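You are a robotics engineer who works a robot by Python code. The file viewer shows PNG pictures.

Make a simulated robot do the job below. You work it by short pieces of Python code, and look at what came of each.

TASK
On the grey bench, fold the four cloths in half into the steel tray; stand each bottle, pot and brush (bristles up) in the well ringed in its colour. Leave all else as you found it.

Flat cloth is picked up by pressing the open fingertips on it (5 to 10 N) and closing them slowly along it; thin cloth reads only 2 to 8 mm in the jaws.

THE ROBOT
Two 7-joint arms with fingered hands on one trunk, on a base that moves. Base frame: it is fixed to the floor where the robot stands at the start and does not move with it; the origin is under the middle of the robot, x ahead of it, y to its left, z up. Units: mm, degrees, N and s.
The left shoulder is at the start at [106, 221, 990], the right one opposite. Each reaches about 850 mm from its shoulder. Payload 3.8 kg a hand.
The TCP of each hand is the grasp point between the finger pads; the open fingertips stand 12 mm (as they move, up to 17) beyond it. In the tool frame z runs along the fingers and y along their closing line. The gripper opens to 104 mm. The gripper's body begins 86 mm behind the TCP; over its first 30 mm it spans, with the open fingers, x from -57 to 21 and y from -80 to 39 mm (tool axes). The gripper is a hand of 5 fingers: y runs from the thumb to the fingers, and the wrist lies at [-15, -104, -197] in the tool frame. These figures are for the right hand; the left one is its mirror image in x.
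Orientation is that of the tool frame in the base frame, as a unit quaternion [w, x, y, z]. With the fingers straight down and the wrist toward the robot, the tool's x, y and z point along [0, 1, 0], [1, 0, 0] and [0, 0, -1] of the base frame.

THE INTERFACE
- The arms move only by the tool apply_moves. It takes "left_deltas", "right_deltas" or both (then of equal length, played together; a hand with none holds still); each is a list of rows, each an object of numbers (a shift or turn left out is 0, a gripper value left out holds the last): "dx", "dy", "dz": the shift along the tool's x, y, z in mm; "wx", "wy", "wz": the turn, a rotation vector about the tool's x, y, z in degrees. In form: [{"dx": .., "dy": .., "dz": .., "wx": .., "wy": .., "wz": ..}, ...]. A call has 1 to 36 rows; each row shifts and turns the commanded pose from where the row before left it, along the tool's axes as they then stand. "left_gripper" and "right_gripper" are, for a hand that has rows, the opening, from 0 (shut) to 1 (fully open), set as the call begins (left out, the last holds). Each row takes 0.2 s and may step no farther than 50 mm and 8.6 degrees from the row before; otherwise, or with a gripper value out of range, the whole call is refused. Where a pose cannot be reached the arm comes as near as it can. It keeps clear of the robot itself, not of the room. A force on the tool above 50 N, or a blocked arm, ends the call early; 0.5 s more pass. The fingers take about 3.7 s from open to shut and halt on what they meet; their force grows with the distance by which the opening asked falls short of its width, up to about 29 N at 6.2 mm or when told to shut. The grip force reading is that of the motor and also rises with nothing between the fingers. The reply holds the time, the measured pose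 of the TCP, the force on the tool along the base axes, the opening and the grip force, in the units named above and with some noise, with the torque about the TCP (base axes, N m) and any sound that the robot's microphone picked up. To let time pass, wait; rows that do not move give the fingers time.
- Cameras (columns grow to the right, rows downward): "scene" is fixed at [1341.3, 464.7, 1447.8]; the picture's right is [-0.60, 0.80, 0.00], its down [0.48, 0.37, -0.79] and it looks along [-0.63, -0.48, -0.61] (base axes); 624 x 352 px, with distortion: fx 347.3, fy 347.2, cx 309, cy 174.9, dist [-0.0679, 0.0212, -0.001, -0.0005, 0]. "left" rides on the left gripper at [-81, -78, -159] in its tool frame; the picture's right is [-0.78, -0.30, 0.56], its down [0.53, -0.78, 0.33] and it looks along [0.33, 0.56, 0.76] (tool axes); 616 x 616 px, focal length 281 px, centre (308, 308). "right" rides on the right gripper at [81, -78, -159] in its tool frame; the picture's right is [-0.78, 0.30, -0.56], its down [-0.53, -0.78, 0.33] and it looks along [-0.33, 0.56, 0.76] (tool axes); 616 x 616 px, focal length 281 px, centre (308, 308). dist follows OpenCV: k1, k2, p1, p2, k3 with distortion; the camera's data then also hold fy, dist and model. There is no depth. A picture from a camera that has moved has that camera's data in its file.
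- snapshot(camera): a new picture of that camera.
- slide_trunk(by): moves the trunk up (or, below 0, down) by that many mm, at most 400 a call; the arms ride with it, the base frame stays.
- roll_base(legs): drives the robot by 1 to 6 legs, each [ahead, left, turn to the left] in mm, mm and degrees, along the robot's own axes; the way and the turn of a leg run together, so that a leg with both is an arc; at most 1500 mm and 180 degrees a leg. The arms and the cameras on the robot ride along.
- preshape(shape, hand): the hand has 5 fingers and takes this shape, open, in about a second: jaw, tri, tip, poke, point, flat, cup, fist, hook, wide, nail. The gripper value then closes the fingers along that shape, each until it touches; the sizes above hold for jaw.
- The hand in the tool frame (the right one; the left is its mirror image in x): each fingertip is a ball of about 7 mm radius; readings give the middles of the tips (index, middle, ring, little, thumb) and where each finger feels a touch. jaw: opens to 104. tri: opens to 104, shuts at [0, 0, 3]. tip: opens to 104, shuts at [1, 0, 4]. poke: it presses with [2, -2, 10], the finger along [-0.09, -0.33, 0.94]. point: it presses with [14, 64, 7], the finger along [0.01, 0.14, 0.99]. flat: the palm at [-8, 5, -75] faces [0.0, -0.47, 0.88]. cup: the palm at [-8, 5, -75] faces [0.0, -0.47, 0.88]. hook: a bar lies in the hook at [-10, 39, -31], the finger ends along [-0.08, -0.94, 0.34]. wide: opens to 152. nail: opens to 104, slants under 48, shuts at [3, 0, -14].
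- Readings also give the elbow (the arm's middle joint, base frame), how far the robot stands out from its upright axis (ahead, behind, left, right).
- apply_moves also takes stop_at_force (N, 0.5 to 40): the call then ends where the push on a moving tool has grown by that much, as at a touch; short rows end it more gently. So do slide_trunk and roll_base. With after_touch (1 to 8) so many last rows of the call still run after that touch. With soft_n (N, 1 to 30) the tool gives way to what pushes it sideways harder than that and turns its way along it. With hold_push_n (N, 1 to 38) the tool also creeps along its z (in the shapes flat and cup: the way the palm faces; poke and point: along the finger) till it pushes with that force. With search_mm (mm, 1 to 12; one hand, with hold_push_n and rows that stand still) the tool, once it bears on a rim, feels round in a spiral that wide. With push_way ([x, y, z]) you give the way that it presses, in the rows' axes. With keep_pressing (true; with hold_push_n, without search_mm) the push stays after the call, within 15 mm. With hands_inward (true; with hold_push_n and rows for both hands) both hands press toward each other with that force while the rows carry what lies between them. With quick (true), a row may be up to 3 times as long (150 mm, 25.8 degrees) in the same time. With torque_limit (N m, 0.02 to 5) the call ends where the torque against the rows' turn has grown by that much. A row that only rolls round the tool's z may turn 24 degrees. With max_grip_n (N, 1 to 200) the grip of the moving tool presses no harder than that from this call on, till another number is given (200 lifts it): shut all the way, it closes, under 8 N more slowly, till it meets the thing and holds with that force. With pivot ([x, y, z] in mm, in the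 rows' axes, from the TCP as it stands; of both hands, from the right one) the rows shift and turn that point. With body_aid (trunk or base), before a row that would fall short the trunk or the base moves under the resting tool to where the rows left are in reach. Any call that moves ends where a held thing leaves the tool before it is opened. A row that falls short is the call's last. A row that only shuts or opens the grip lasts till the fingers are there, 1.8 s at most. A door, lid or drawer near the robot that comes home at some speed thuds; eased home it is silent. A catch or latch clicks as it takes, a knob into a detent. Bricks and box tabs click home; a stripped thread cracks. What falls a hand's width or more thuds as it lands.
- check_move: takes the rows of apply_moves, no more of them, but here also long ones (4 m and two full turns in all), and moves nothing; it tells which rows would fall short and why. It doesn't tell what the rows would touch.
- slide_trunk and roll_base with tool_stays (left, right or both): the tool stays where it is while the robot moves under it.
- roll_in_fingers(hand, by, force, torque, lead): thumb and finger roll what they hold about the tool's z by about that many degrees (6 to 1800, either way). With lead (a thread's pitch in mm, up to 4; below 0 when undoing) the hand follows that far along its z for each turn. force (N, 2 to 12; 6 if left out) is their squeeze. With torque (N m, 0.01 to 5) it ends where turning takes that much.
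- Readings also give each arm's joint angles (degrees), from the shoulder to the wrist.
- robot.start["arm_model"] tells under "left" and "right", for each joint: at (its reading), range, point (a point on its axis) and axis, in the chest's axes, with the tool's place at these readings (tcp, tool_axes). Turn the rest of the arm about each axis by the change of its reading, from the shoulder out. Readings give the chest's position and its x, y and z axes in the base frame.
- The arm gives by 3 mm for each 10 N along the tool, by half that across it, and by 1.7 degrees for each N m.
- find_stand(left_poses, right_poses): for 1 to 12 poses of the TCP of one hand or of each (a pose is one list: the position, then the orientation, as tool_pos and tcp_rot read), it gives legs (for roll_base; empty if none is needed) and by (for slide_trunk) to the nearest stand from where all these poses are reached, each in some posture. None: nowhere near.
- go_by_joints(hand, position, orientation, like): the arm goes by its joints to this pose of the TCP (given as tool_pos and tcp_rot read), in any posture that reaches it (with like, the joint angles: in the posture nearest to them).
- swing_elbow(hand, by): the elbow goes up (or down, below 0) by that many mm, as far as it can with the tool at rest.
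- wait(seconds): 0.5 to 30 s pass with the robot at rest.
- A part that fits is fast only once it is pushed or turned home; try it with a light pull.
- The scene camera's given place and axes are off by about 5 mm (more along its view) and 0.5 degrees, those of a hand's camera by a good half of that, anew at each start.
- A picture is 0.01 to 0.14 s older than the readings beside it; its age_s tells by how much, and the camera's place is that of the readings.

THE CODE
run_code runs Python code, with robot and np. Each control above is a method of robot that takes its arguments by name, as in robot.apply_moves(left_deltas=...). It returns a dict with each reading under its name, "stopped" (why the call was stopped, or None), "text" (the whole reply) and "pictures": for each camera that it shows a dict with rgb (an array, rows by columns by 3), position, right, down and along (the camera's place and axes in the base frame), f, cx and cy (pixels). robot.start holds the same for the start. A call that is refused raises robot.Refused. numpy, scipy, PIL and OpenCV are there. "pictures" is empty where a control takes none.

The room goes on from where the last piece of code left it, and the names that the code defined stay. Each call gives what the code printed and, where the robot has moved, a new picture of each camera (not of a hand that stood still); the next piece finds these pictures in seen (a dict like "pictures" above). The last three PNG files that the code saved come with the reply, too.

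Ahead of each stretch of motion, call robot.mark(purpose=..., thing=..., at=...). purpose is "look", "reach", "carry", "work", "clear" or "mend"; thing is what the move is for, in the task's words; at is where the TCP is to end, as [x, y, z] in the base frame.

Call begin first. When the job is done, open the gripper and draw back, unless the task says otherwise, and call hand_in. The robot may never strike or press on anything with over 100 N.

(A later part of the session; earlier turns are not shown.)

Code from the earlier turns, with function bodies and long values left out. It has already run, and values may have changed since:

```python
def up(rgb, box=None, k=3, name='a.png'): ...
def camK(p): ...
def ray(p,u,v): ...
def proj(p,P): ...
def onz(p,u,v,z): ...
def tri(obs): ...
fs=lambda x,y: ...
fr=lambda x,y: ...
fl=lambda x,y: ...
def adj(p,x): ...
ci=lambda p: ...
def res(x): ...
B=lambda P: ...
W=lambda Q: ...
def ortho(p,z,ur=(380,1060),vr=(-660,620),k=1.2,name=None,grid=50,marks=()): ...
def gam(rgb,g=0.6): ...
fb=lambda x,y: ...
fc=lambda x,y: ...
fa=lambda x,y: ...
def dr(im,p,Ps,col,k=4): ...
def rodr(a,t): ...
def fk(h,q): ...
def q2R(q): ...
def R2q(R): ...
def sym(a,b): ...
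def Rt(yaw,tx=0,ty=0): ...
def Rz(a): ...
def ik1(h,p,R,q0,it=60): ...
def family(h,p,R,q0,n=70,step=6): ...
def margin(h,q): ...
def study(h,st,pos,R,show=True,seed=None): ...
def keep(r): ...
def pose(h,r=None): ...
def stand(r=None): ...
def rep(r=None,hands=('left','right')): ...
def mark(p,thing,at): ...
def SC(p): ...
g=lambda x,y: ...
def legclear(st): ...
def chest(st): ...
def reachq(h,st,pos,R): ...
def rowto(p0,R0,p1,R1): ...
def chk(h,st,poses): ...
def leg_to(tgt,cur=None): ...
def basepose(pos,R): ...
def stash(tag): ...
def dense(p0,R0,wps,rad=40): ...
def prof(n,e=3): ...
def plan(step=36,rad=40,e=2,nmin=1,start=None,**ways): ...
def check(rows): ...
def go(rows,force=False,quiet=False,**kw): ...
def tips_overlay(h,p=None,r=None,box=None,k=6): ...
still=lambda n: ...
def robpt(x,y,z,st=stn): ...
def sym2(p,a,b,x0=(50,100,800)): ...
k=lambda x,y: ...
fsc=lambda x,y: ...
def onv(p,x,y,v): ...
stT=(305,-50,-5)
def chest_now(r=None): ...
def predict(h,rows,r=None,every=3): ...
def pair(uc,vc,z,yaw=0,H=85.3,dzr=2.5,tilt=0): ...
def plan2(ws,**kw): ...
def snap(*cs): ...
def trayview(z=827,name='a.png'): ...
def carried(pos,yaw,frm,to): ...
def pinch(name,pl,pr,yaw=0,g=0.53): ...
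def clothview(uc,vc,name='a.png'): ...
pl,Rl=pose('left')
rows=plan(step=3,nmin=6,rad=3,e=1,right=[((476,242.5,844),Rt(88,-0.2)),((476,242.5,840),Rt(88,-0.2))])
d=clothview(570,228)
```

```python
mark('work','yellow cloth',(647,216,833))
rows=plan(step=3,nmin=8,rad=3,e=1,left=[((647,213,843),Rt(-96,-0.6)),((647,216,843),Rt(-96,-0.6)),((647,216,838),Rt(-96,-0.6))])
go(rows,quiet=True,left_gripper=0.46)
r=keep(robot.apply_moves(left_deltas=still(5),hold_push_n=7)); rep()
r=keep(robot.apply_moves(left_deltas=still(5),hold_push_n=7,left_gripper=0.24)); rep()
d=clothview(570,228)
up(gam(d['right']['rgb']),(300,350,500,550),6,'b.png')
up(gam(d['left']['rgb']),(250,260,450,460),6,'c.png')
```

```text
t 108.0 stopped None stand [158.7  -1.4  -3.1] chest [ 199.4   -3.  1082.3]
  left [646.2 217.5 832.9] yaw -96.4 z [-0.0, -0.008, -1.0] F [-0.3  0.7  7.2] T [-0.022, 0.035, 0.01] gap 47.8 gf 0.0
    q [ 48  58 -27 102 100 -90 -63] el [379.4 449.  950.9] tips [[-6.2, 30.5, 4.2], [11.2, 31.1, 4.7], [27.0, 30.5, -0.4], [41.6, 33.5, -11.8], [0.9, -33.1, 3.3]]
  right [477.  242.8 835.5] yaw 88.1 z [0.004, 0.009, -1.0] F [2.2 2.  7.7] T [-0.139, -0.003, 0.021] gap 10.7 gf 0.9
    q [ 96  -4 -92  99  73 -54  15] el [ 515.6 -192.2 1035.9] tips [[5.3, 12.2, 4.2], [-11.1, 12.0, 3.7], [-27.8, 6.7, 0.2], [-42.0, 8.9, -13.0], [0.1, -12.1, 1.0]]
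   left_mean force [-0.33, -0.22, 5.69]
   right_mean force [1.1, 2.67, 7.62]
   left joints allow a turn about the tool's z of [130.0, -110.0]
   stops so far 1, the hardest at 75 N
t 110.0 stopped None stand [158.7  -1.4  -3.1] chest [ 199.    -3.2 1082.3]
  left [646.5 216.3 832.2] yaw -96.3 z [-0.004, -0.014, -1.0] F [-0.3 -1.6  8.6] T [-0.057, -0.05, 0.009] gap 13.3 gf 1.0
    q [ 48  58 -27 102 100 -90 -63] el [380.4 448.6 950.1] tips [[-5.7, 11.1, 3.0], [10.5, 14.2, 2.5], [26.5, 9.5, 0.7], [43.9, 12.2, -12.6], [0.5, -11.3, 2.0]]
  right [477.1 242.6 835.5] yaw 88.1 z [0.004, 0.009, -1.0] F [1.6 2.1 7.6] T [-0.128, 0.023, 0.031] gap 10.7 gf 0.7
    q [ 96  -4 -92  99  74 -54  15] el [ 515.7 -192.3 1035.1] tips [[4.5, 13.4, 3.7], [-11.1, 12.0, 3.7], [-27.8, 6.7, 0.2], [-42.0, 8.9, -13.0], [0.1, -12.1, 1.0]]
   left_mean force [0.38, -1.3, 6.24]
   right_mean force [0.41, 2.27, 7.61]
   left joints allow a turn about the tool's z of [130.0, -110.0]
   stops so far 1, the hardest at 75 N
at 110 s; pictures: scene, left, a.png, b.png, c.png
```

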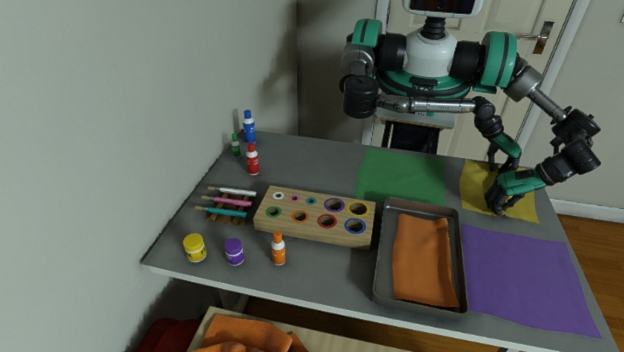

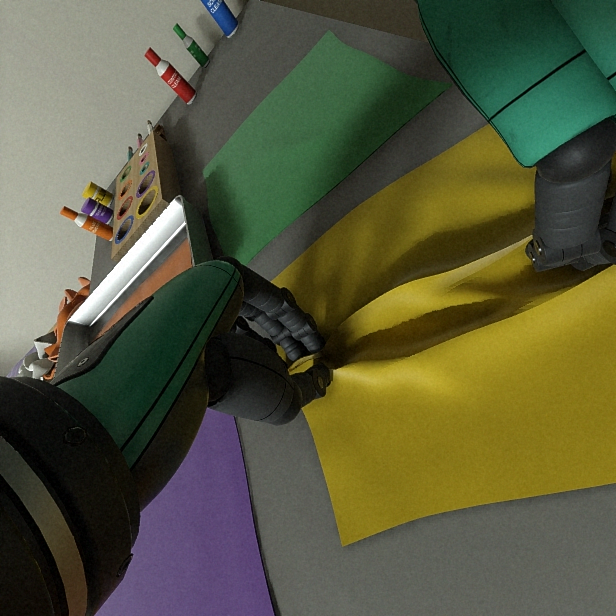

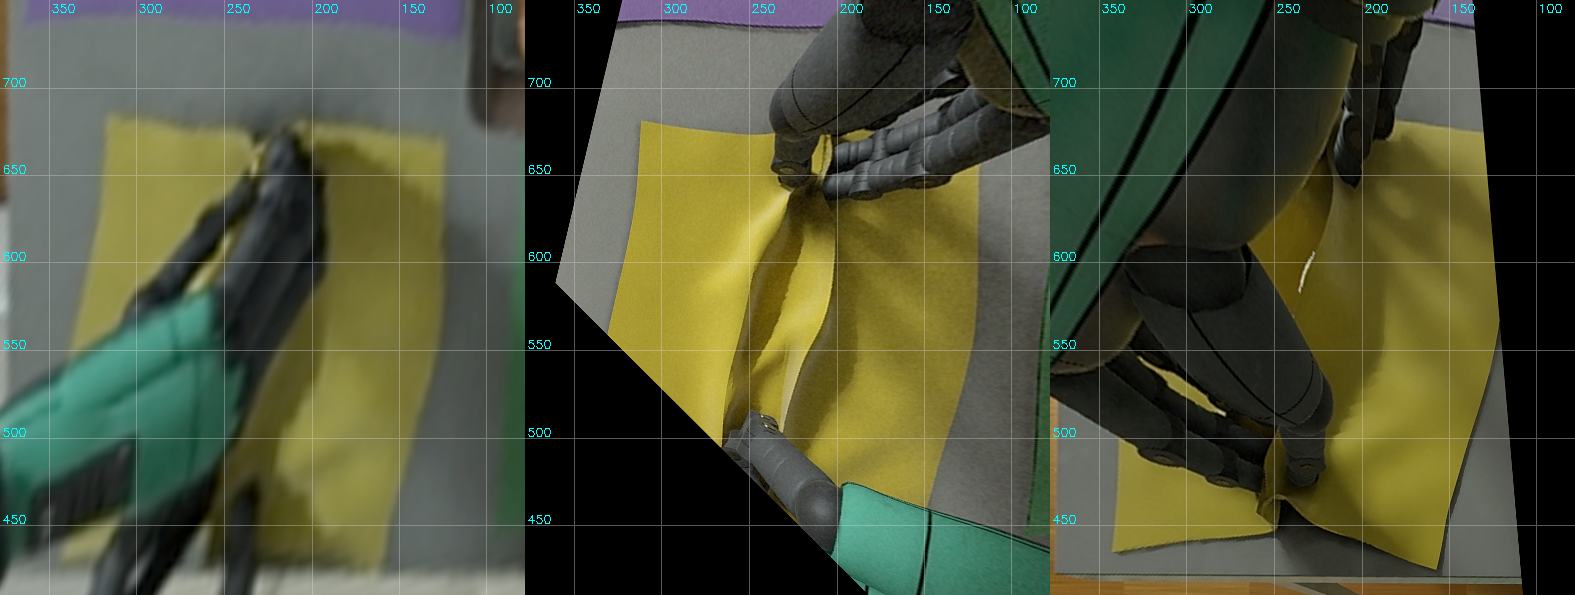

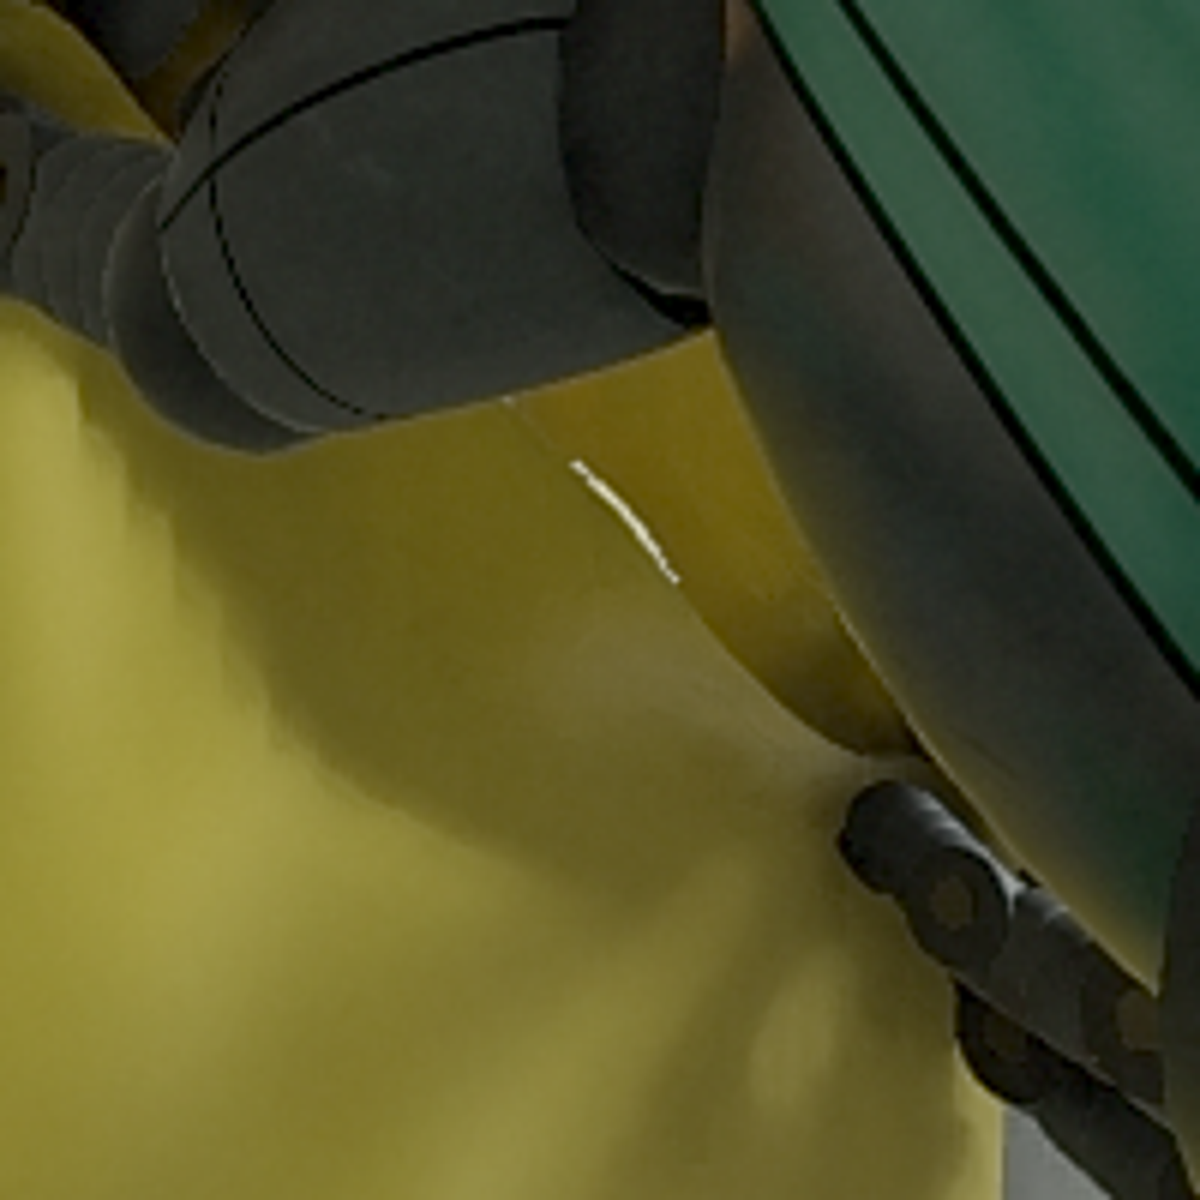

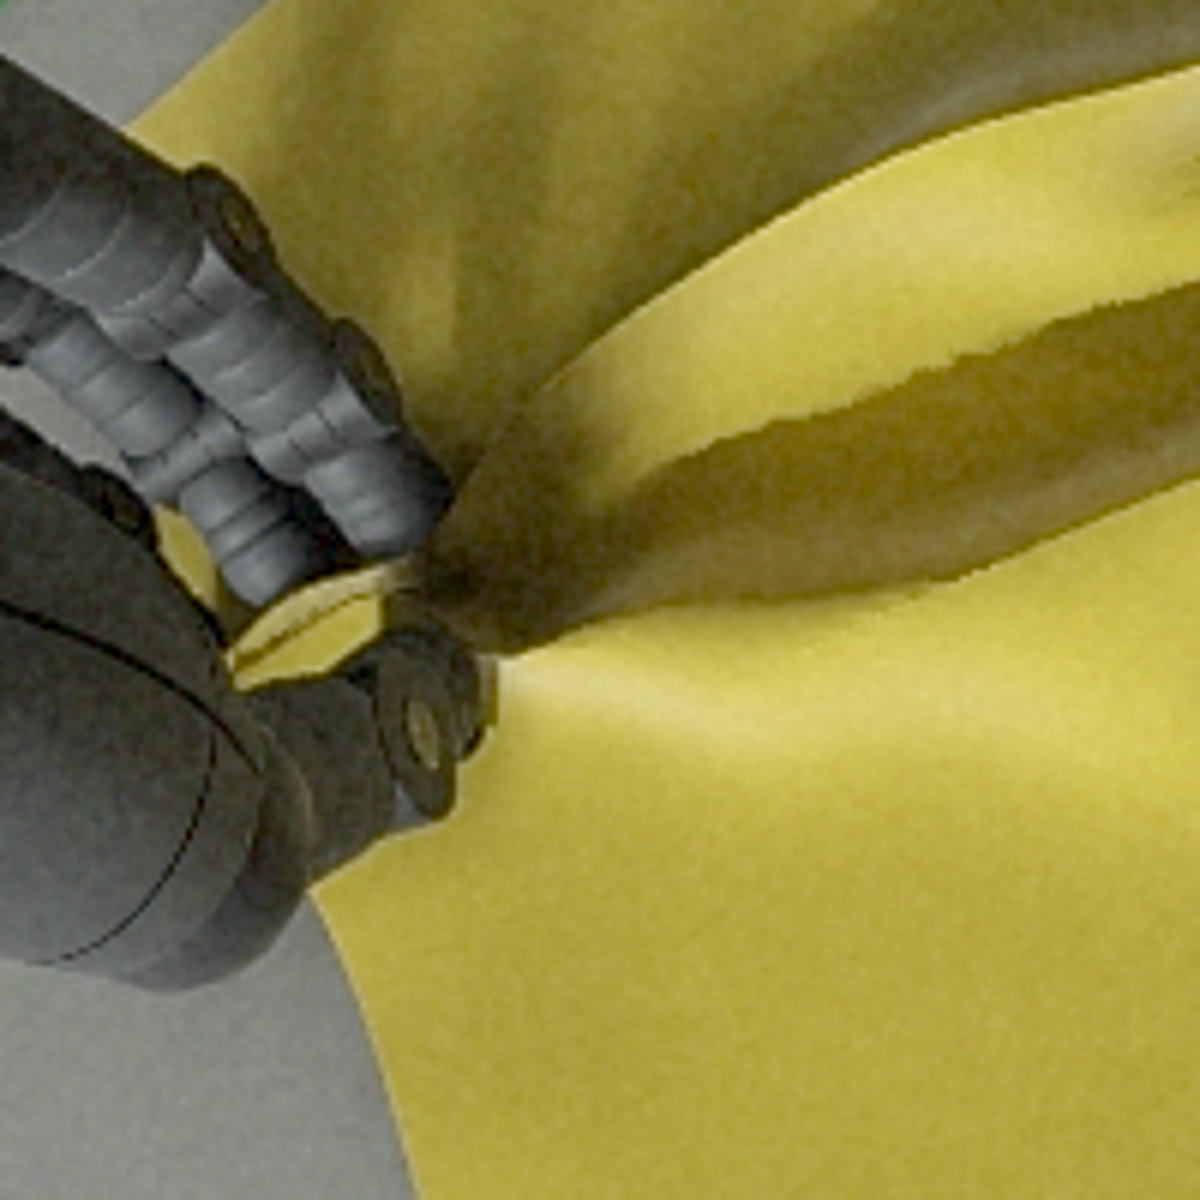

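```python
r=keep(robot.apply_moves(left_deltas=[{'dz':-3.6}],right_deltas=[{'dz':-5}])); rep()
r=keep(robot.apply_moves(left_deltas=still(5),right_deltas=still(5),left_gripper=0,right_gripper=0)); rep()
mark('carry','yellow cloth',(650,216,1000))
go(plan(step=10,left=[((647,216,866),Rt(-96.3))],right=[((477,242.5,869),Rt(88))]))
d=clothview(570,228)
up(gam(d['right']['rgb']),(200,250,500,550),4,'b.png')
up(gam(d['left']['rgb']),(250,200,550,500),4,'c.png')
```

```text
t 110.9 stopped None stand [158.7  -1.4  -3.1] chest [ 199.8   -3.2 1081.8]
  left [646.4 216.8 832.8] yaw -96.4 z [-0.005, -0.011, -1.0] F [ 0.1 -1.2  3.4] T [0.013, 0.057, 0.001] gap 11.0 gf 0.2
    q [ 48  58 -27 102 101 -90 -63] el [380.4 448.6 950.1] tips [[-6.4, 11.9, 4.5], [10.7, 14.2, 4.2], [27.3, 8.0, 0.4], [42.9, 9.8, -11.7], [0.6, -11.4, 3.4]]
  right [476.8 241.1 836.4] yaw 88.1 z [0.004, -0.001, -1.0] F [0.1 0.1 0.2] T [-0.008, 0.019, 0.01] gap 10.4 gf 0.1
    q [ 96  -4 -92  99  74 -54  15] el [ 515.6 -192.3 1035.8] tips [[6.2, 11.6, 4.2], [-11.1, 12.0, 3.7], [-27.8, 6.7, 0.2], [-42.0, 8.9, -13.0], [0.2, -12.9, 3.0]]
   left joints allow a turn about the tool's z of [130.0, -110.0]
   right joints allow a turn about the tool's z of [60.0, -70.0]
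   stops so far 1, the hardest at 75 N
t 113.1 stopped None stand [158.7  -1.4  -3.1] chest [ 199.2   -3.4 1082.1]
  left [646.  217.8 832.7] yaw -96.4 z [-0.003, -0.01, -1.0] F [-0.9  0.9  4.2] T [0.076, 0.056, 0.0] gap 4.1 gf 28.4
    q [ 48  58 -27 102 100 -90 -63] el [379.5 448.9 951.1] tips [[-8.6, 8.4, 4.1], [11.0, 11.1, 3.9], [28.0, 5.2, -0.5], [43.0, 6.7, -12.1], [0.6, -1.8, 0.0]]
  right [476.4 241.  838.7] yaw 88.1 z [0.004, -0.001, -1.0] F [ 0.3 -2.1  5.3] T [0.009, 0.058, -0.0] gap 0.0 gf 29.1
    q [ 96  -4 -91  99  74 -54  15] el [ 515.3 -192.4 1037.1] tips [[5.3, 4.8, 4.8], [-12.4, 0.4, 3.9], [-28.5, 0.1, 1.7], [-42.7, 2.3, -11.4], [-0.2, -7.3, 5.6]]
   left_mean force [-0.53, -0.05, 3.67]
   right_mean force [0.79, -0.39, 3.29]
   left joints allow a turn about the tool's z of [130.0, -110.0]
   right joints allow a turn about the tool's z of [60.0, -70.0]
   stops so far 1, the hardest at 75 N
t 114.8 stopped None stand [158.7  -1.4  -3.1] chest [ 200.    -2.8 1082. ]
  left [647.3 216.1 865. ] yaw -96.4 z [-0.008, 0.002, -1.0] F [-0.9 -0.   0. ] T [0.051, 0.006, -0.0] gap 3.5 gf 29.2
    q [ 52  57 -26 102 102 -94 -60] el [390.5 447.3 958.1] tips [[-8.6, 8.4, 4.1], [9.9, 12.1, 4.1], [27.7, 3.9, 0.0], [43.0, 4.7, -11.6], [0.6, -1.8, 0.0]]
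  right [477.2 242.4 866.3] yaw 88.1 z [0.004, -0.001, -1.0] F [ 0.8 -0.4  0. ] T [-0.024, -0.021, 0.02] gap 0.0 gf 29.2
    q [ 98  -4 -88  99  77 -57  14] el [ 516.4 -190.5 1049. ] tips [[5.3, 4.8, 4.8], [-12.4, 0.4, 3.9], [-28.5, 0.1, 1.7], [-42.7, 2.3, -11.4], [0.2, -7.1, 3.5]]
   left joints allow a turn about the tool's z of [130.0, -110.0]
   right joints allow a turn about the tool's z of [60.0, -70.0]
   stops so far 1, the hardest at 75 N
at 115 s; pictures: scene, right, left, a.png, b.png, c.png
```

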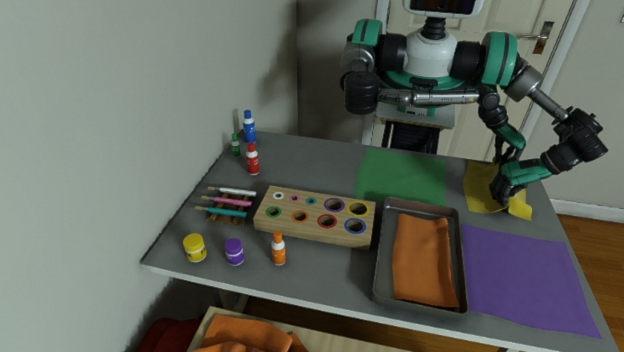

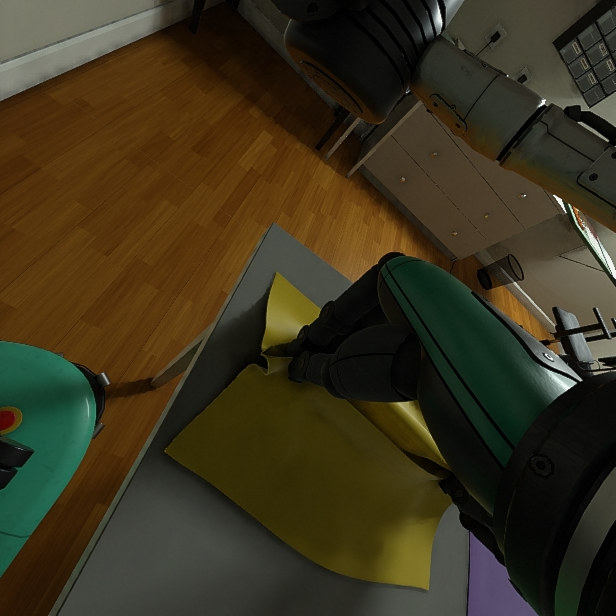

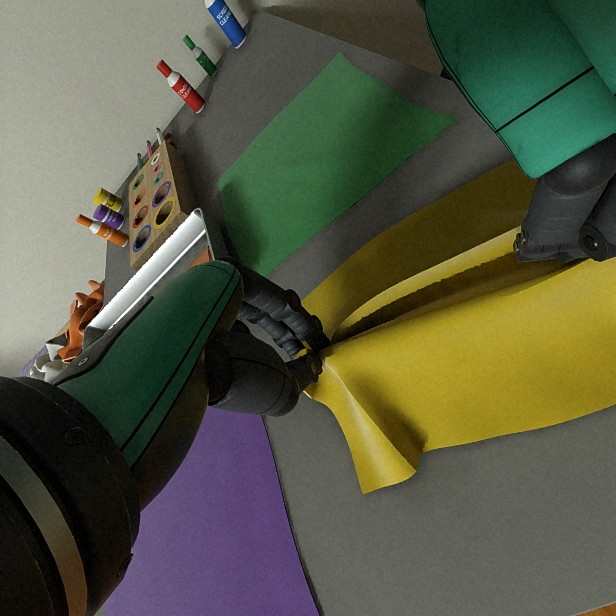

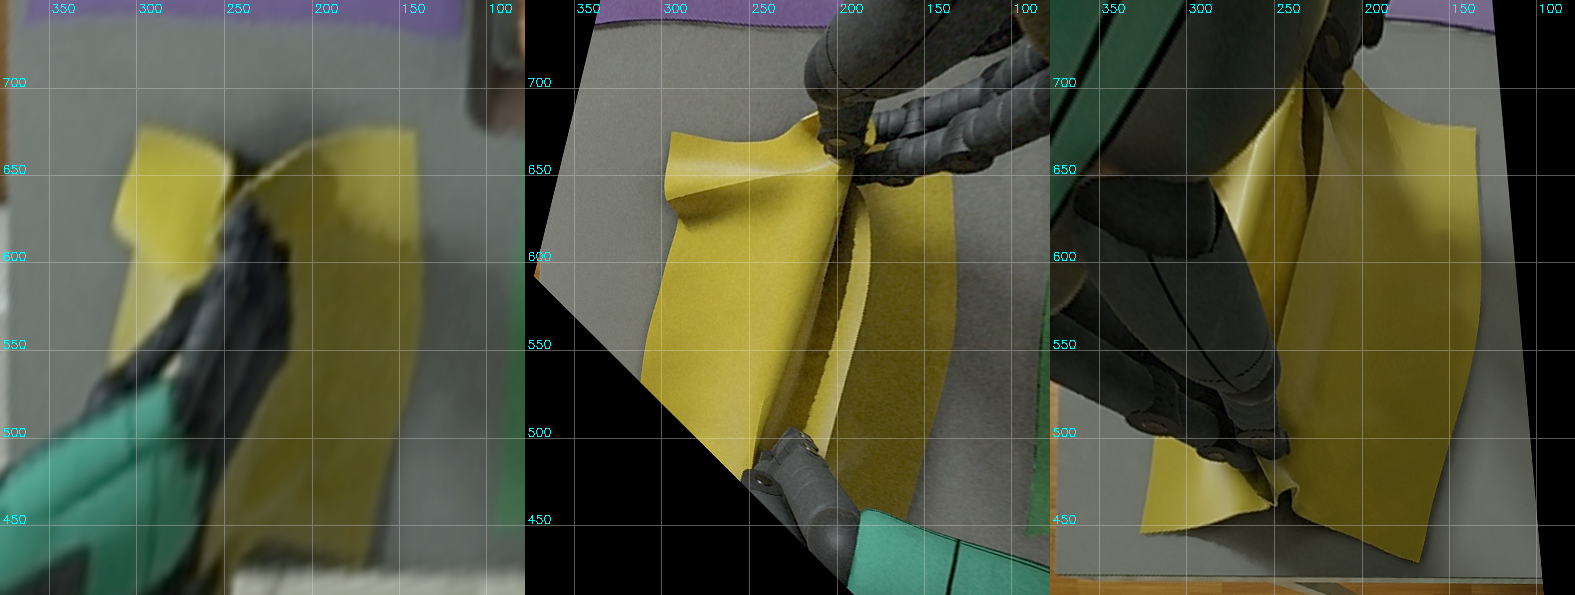

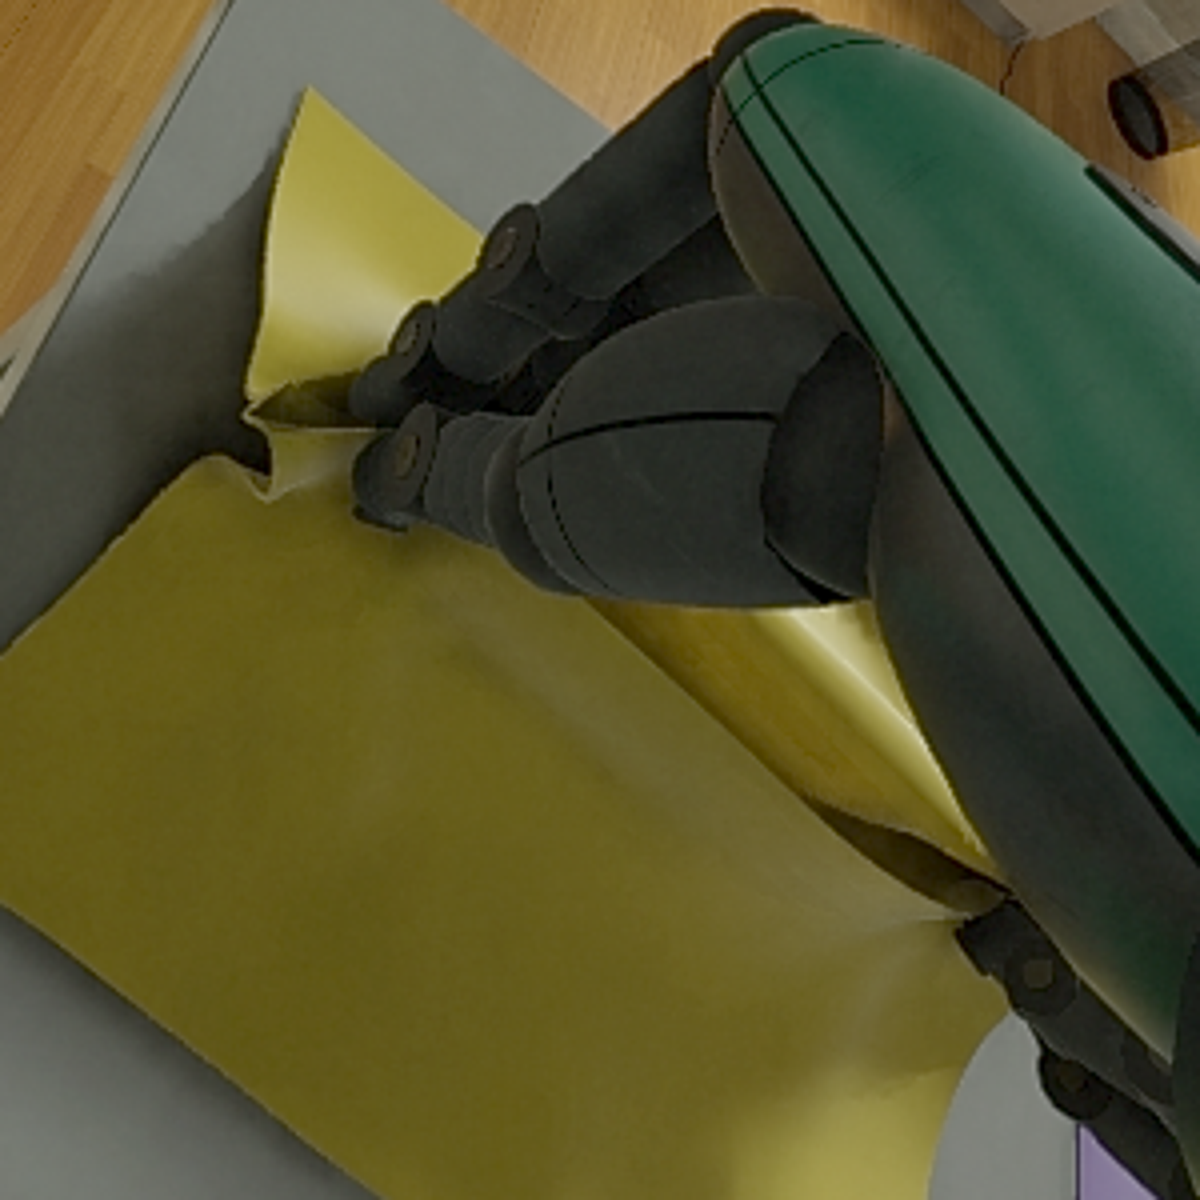

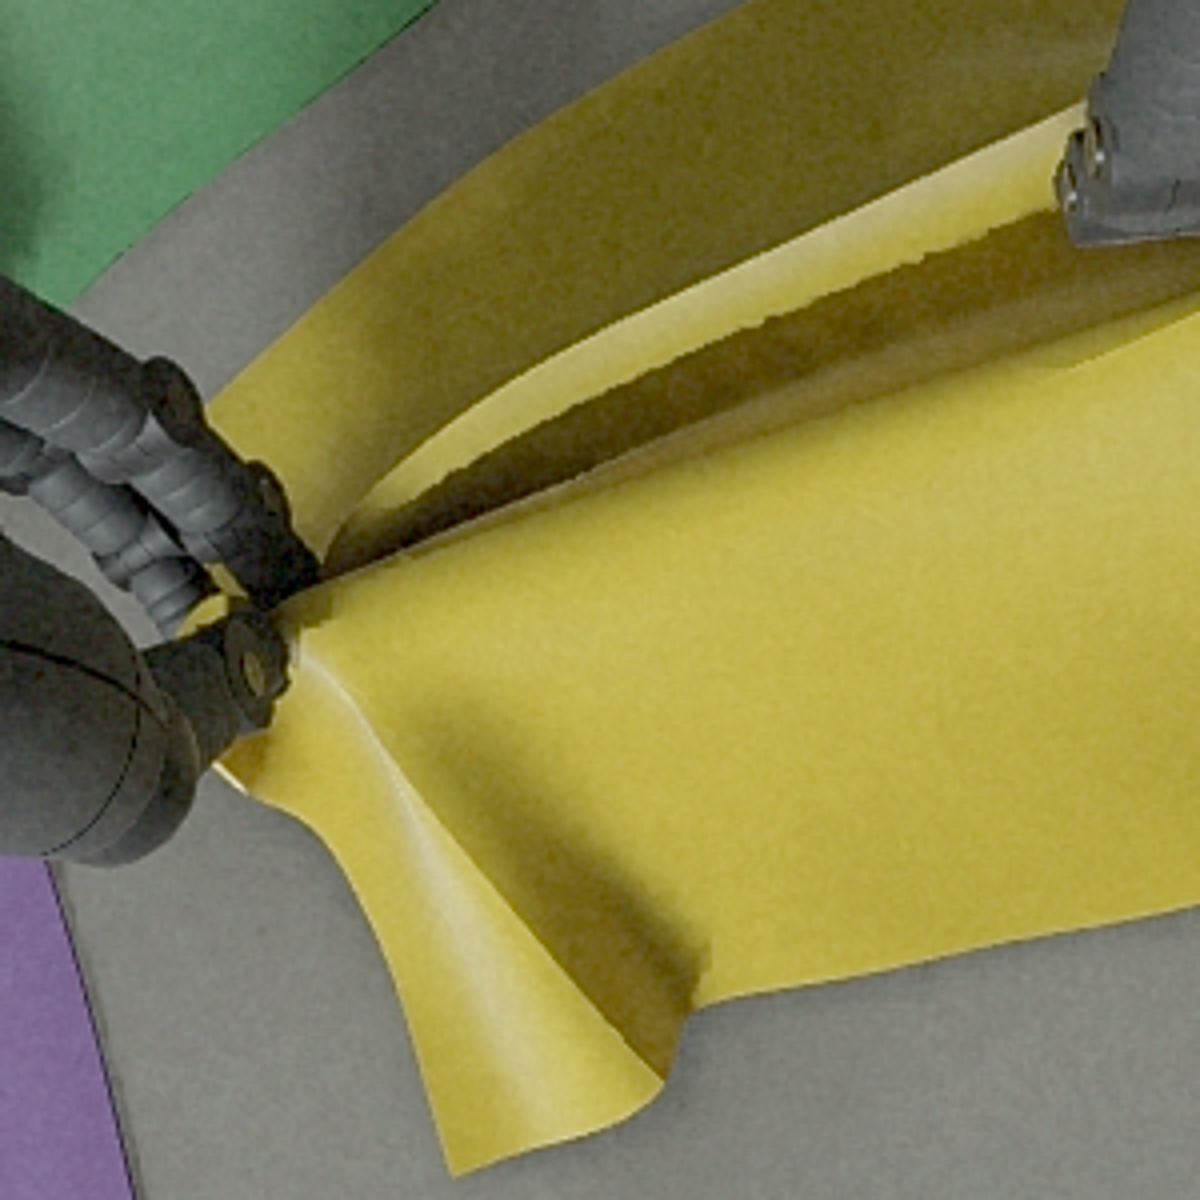

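```python
go(plan(step=20,left=[((650,215.6,900),Rt(-98)),((651.5,215.4,995),Rt(-98.5))],right=[((474.5,242.9,902),Rt(84)),((472.5,243.2,997),Rt(81.5))]))
d=snap()
up(gam(d['right']['rgb']),(150,250,500,550),4,'b.png')
up(gam(d['left']['rgb']),(250,150,616,500),4,'c.png')
up(gam(d['scene']['rgb']),(450,100,590,240),8,'a.png')
```

```text
t 118.1 stopped None stand [158.7  -1.4  -3.1] chest [ 200.    -2.8 1082.1]
  left [651.  215.6 995.7] yaw -98.2 z [0.005, -0.004, -1.0] F [-3.  -0.1  0.2] T [0.091, -0.026, 0.02] gap 3.2 gf 28.8
    q [  75   55  -31   97  110 -105  -51] el [ 433.2  436.7 1010.1] tips [[-8.6, 8.4, 4.1], [9.9, 12.1, 4.1], [27.7, 3.9, 0.0], [43.0, 4.7, -11.6], [0.8, -0.3, 0.0]]
  right [474.5 242.8 997.3] yaw 81.4 z [-0.001, 0.002, -1.0] F [ 3.1 -0.7 -0.1] T [-0.058, -0.016, -0.01] gap 0.0 gf 28.8
    q [126  -4 -86  97 100 -54  21] el [ 494.9 -191.7 1187. ] tips [[5.3, 4.8, 4.8], [-13.2, 0.7, 2.9], [-28.5, 0.1, 1.7], [-42.7, 2.3, -11.4], [0.9, -6.2, 3.8]]
   left joints allow a turn about the tool's z of [110.0, -230.0]
   right joints allow a turn about the tool's z of [60.0, -70.0]
   stops so far 1, the hardest at 75 N
at 118 s; pictures: scene, right, left, b.png, c.png, a.png
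```

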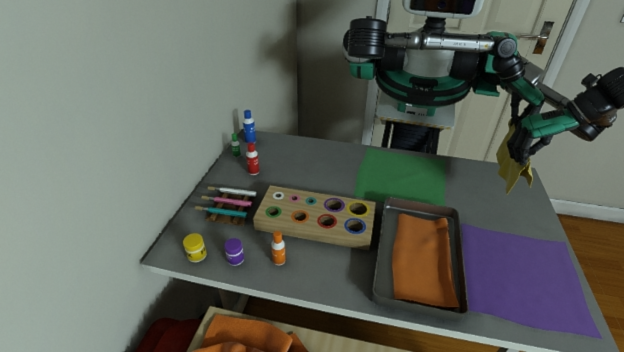

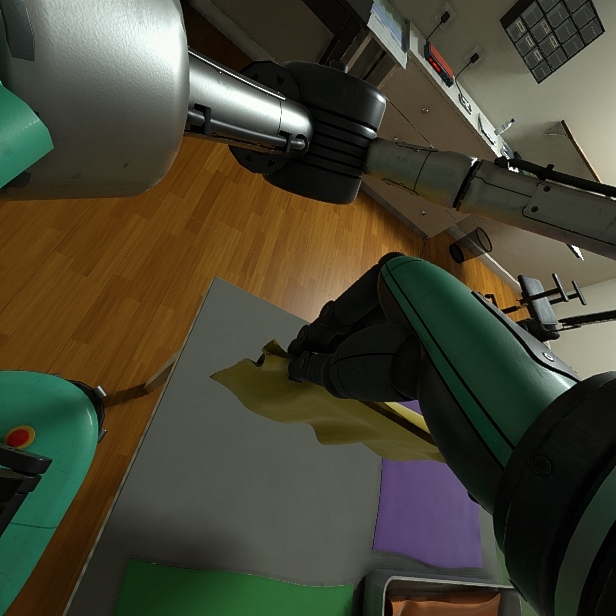

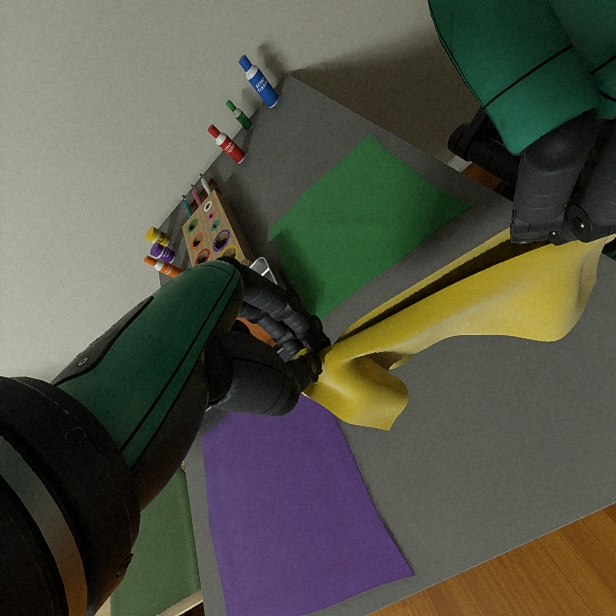

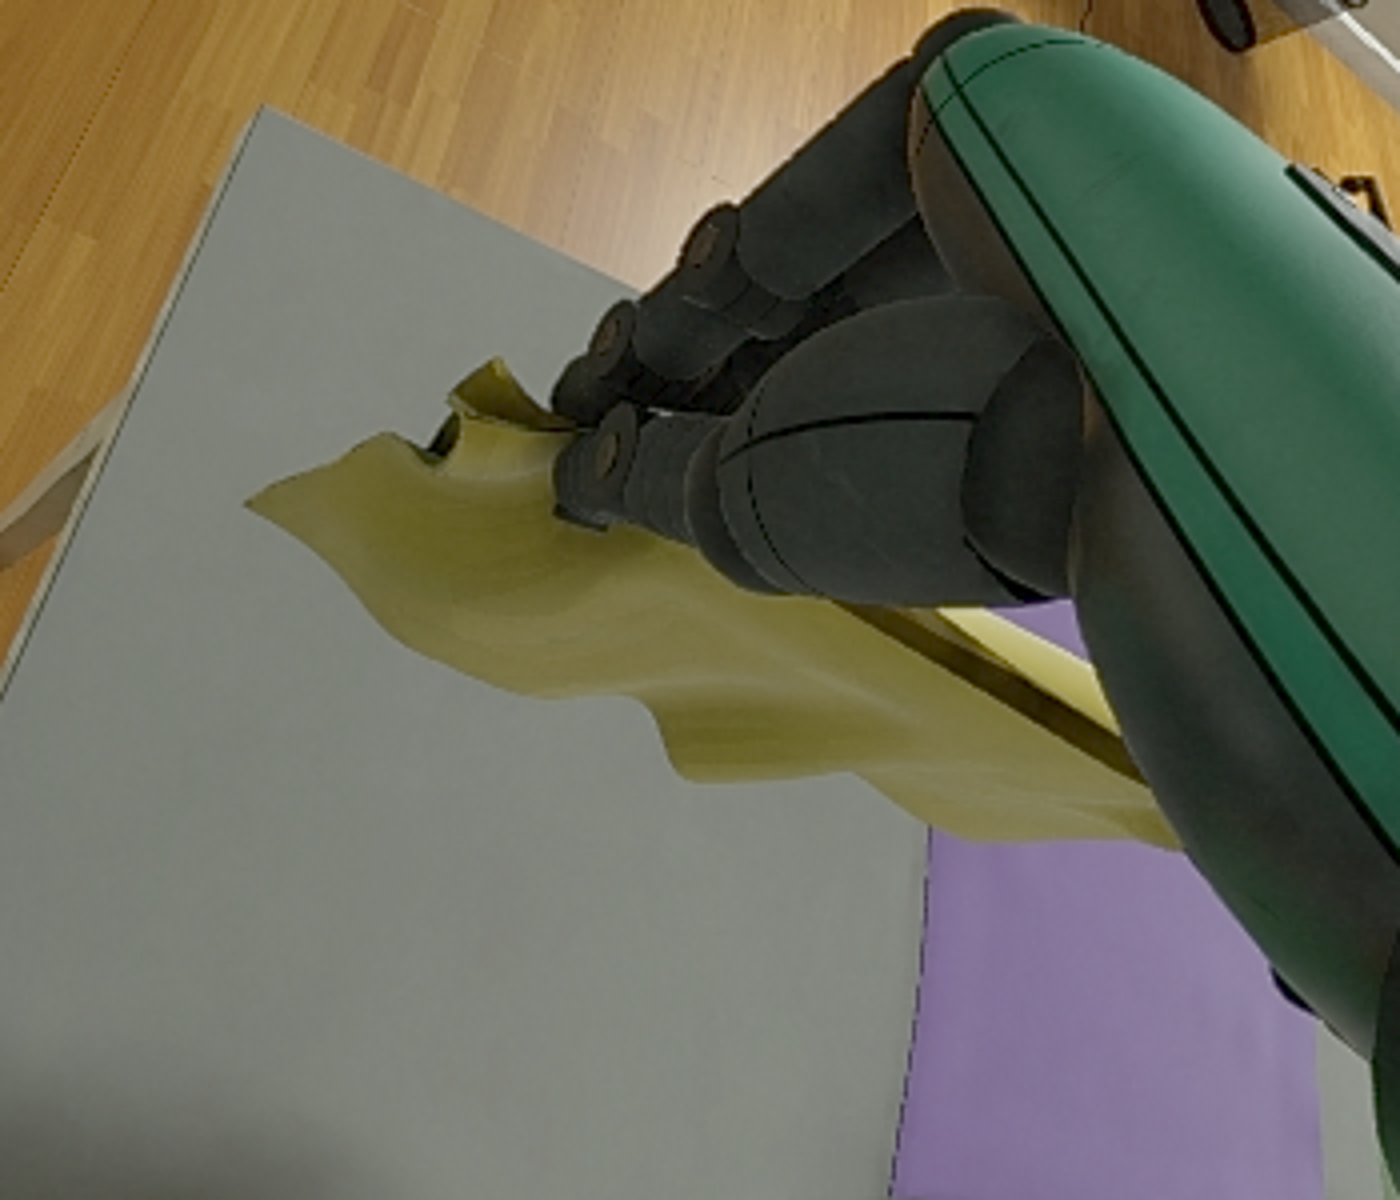

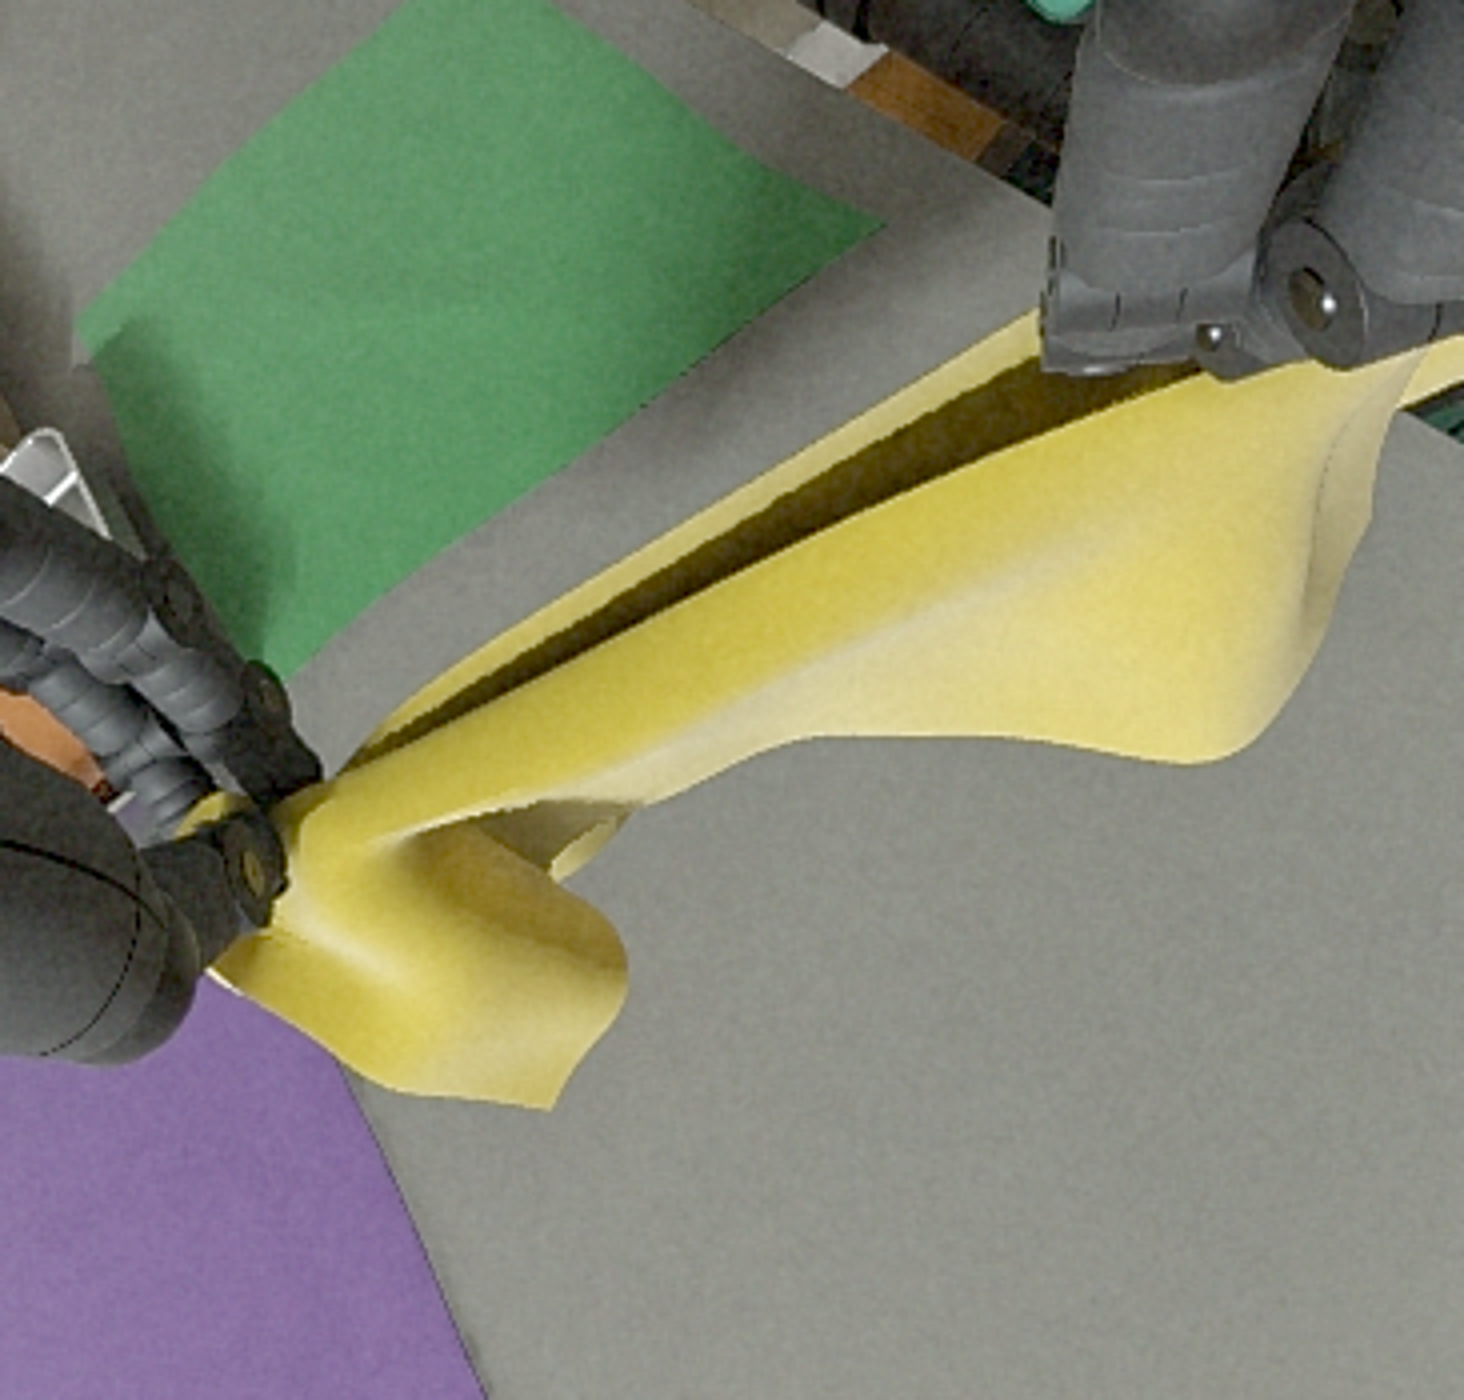

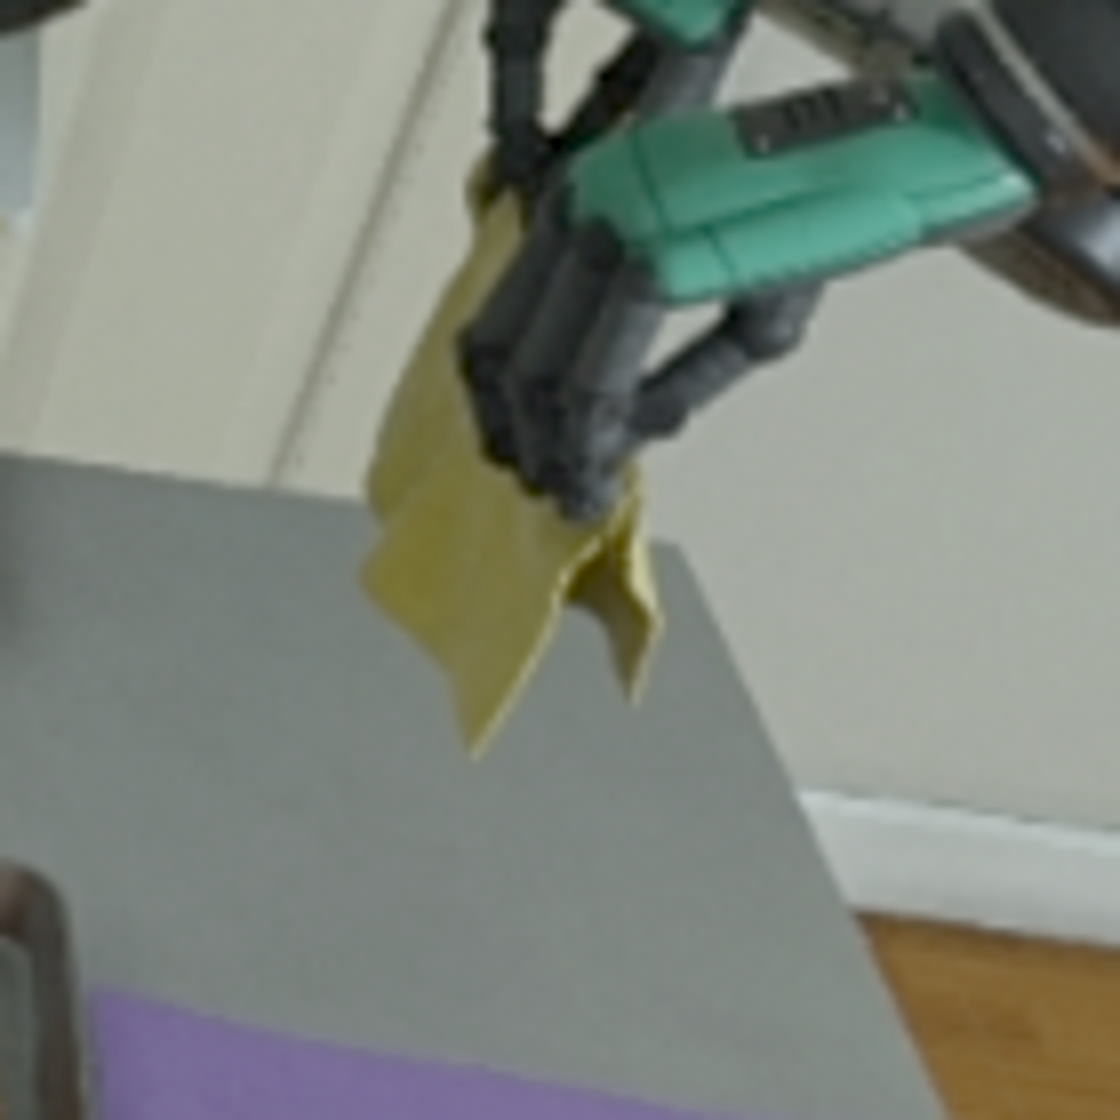

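```python
X,e=tri([(SC(d['scene']),450+635/8-.5,100+708/8-.5),(d['left'],387.5,426.5)]); print(B(X),e)
mark('carry','yellow cloth',(950,-42,866))
keep(robot.roll_base(legs=[leg_to(stT)])); rep()
Y=dict(H=87.6,dzr=2)
rows=plan2([(830,135,985,Y),(862,105,962,Y),(862,55,932,Y),(862,25,912,Y)],step=20,rad=25)
_=predict('left',rows['left_deltas'],every=6);_=predict('right',rows['right_deltas'],every=6)
go(rows)
d=trayview(z=835)
```

```text
[656.9 262.7 911.2] [3.0, 3.0]
t 120.7 stopped None stand [307.8 -50.3  -5.2] chest [ 345.6  -53.1 1081.8]
  left [804.  149.1 995. ] yaw -100.3 z [0.005, -0.004, -1.0] F [-3.3  0.   0.2] T [0.099, 0.014, 0.001] gap 3.2 gf 28.9
    q [  75   55  -31   97  110 -105  -51] el [ 593.4  379.  1010. ] tips [[-8.6, 8.4, 4.1], [9.9, 12.1, 4.1], [27.7, 3.9, 0.0], [43.0, 4.7, -11.6], [0.8, -0.3, 0.0]]
  right [628.5 183.3 997.3] yaw 79.4 z [-0.003, 0.005, -1.0] F [ 3.4 -1.1  0. ] T [-0.068, 0.025, -0.02] gap 0.0 gf 29.1
    q [126  -4 -86  97 100 -54  21] el [ 632.6 -251.3 1187.2] tips [[5.3, 4.8, 4.8], [-13.2, 0.7, 2.9], [-28.5, 0.1, 1.7], [-42.7, 2.3, -11.4], [0.9, -6.2, 3.8]]
   stops so far 1, the hardest at 75 N
left 0 [810.1 148.4 994.5] [  75   54  -32   95  109 -105  -51] el [ 597.  375. 1010.] wr [ 842.  249. 1191.]
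left 6 [912.2 133.4 983.7] [  86   41  -39   71   97 -103  -56] el [ 649.  319. 1026.] wr [ 928.  238. 1181.]
left 12 [949.6  55.9 932.3] [ 86  29 -45  61  90 -95 -57] el [ 674.  265. 1016.] wr [ 965.  160. 1130.]
left 15 [949.6  25.  912. ] [ 85  27 -46  62  89 -92 -56] el [ 676.  251. 1007.] wr [ 965.  129. 1109.]
right 0 [634.3 180.8 996.8] [125  -3 -86  97 101 -54  19] el [ 635. -255. 1183.] wr [ 631.   74. 1194.]
right 6 [733.2 138.1 986.8] [115   1 -84  83 109 -61 -13] el [ 651. -278. 1136.] wr [ 747.   33. 1184.]
right 12 [774.4  57.  935. ] [108  14 -86  88 109 -61 -23] el [ 648. -343. 1100.] wr [ 789.  -47. 1132.]
right 15 [774.4  25.  914. ] [106  20 -87  93 108 -60 -25] el [ 641. -373. 1089.] wr [ 789.  -79. 1111.]
t 124.5 stopped None stand [307.6 -50.2  -5.2] chest [ 345.   -52.8 1081.8]
  left [948.4  25.  912.3] yaw -90.1 z [0.001, 0.004, -1.0] F [-1.2 -0.   0.2] T [0.046, 0.02, -0.01] gap 3.2 gf 29.0
    q [ 84  26 -44  62  88 -92 -56] el [ 675.7  249.  1004. ] tips [[-8.6, 8.4, 4.1], [9.9, 12.1, 4.1], [27.7, 3.9, 0.0], [43.0, 4.7, -11.6], [0.8, -0.3, 0.0]]
  right [773.4  25.3 914.3] yaw 90.0 z [0.006, 0.001, -1.0] F [ 1.2 -0.3 -0.3] T [-0.058, 0.007, 0.01] gap 0.0 gf 29.2
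    q [106  20 -87  93 108 -59 -25] el [ 640.1 -373.3 1089. ] tips [[6.1, 5.4, 5.2], [-13.2, 0.7, 2.9], [-28.5, 0.1, 1.7], [-42.7, 2.3, -11.4], [0.9, -6.2, 3.8]]
   left joints allow a turn about the tool's z of [30.0, -200.0]
   right joints allow a turn about the tool's z of [180.0, -100.0]
   stops so far 1, the hardest at 75 N
at 125 s; pictures: scene, right, left, a.png, c.png
```

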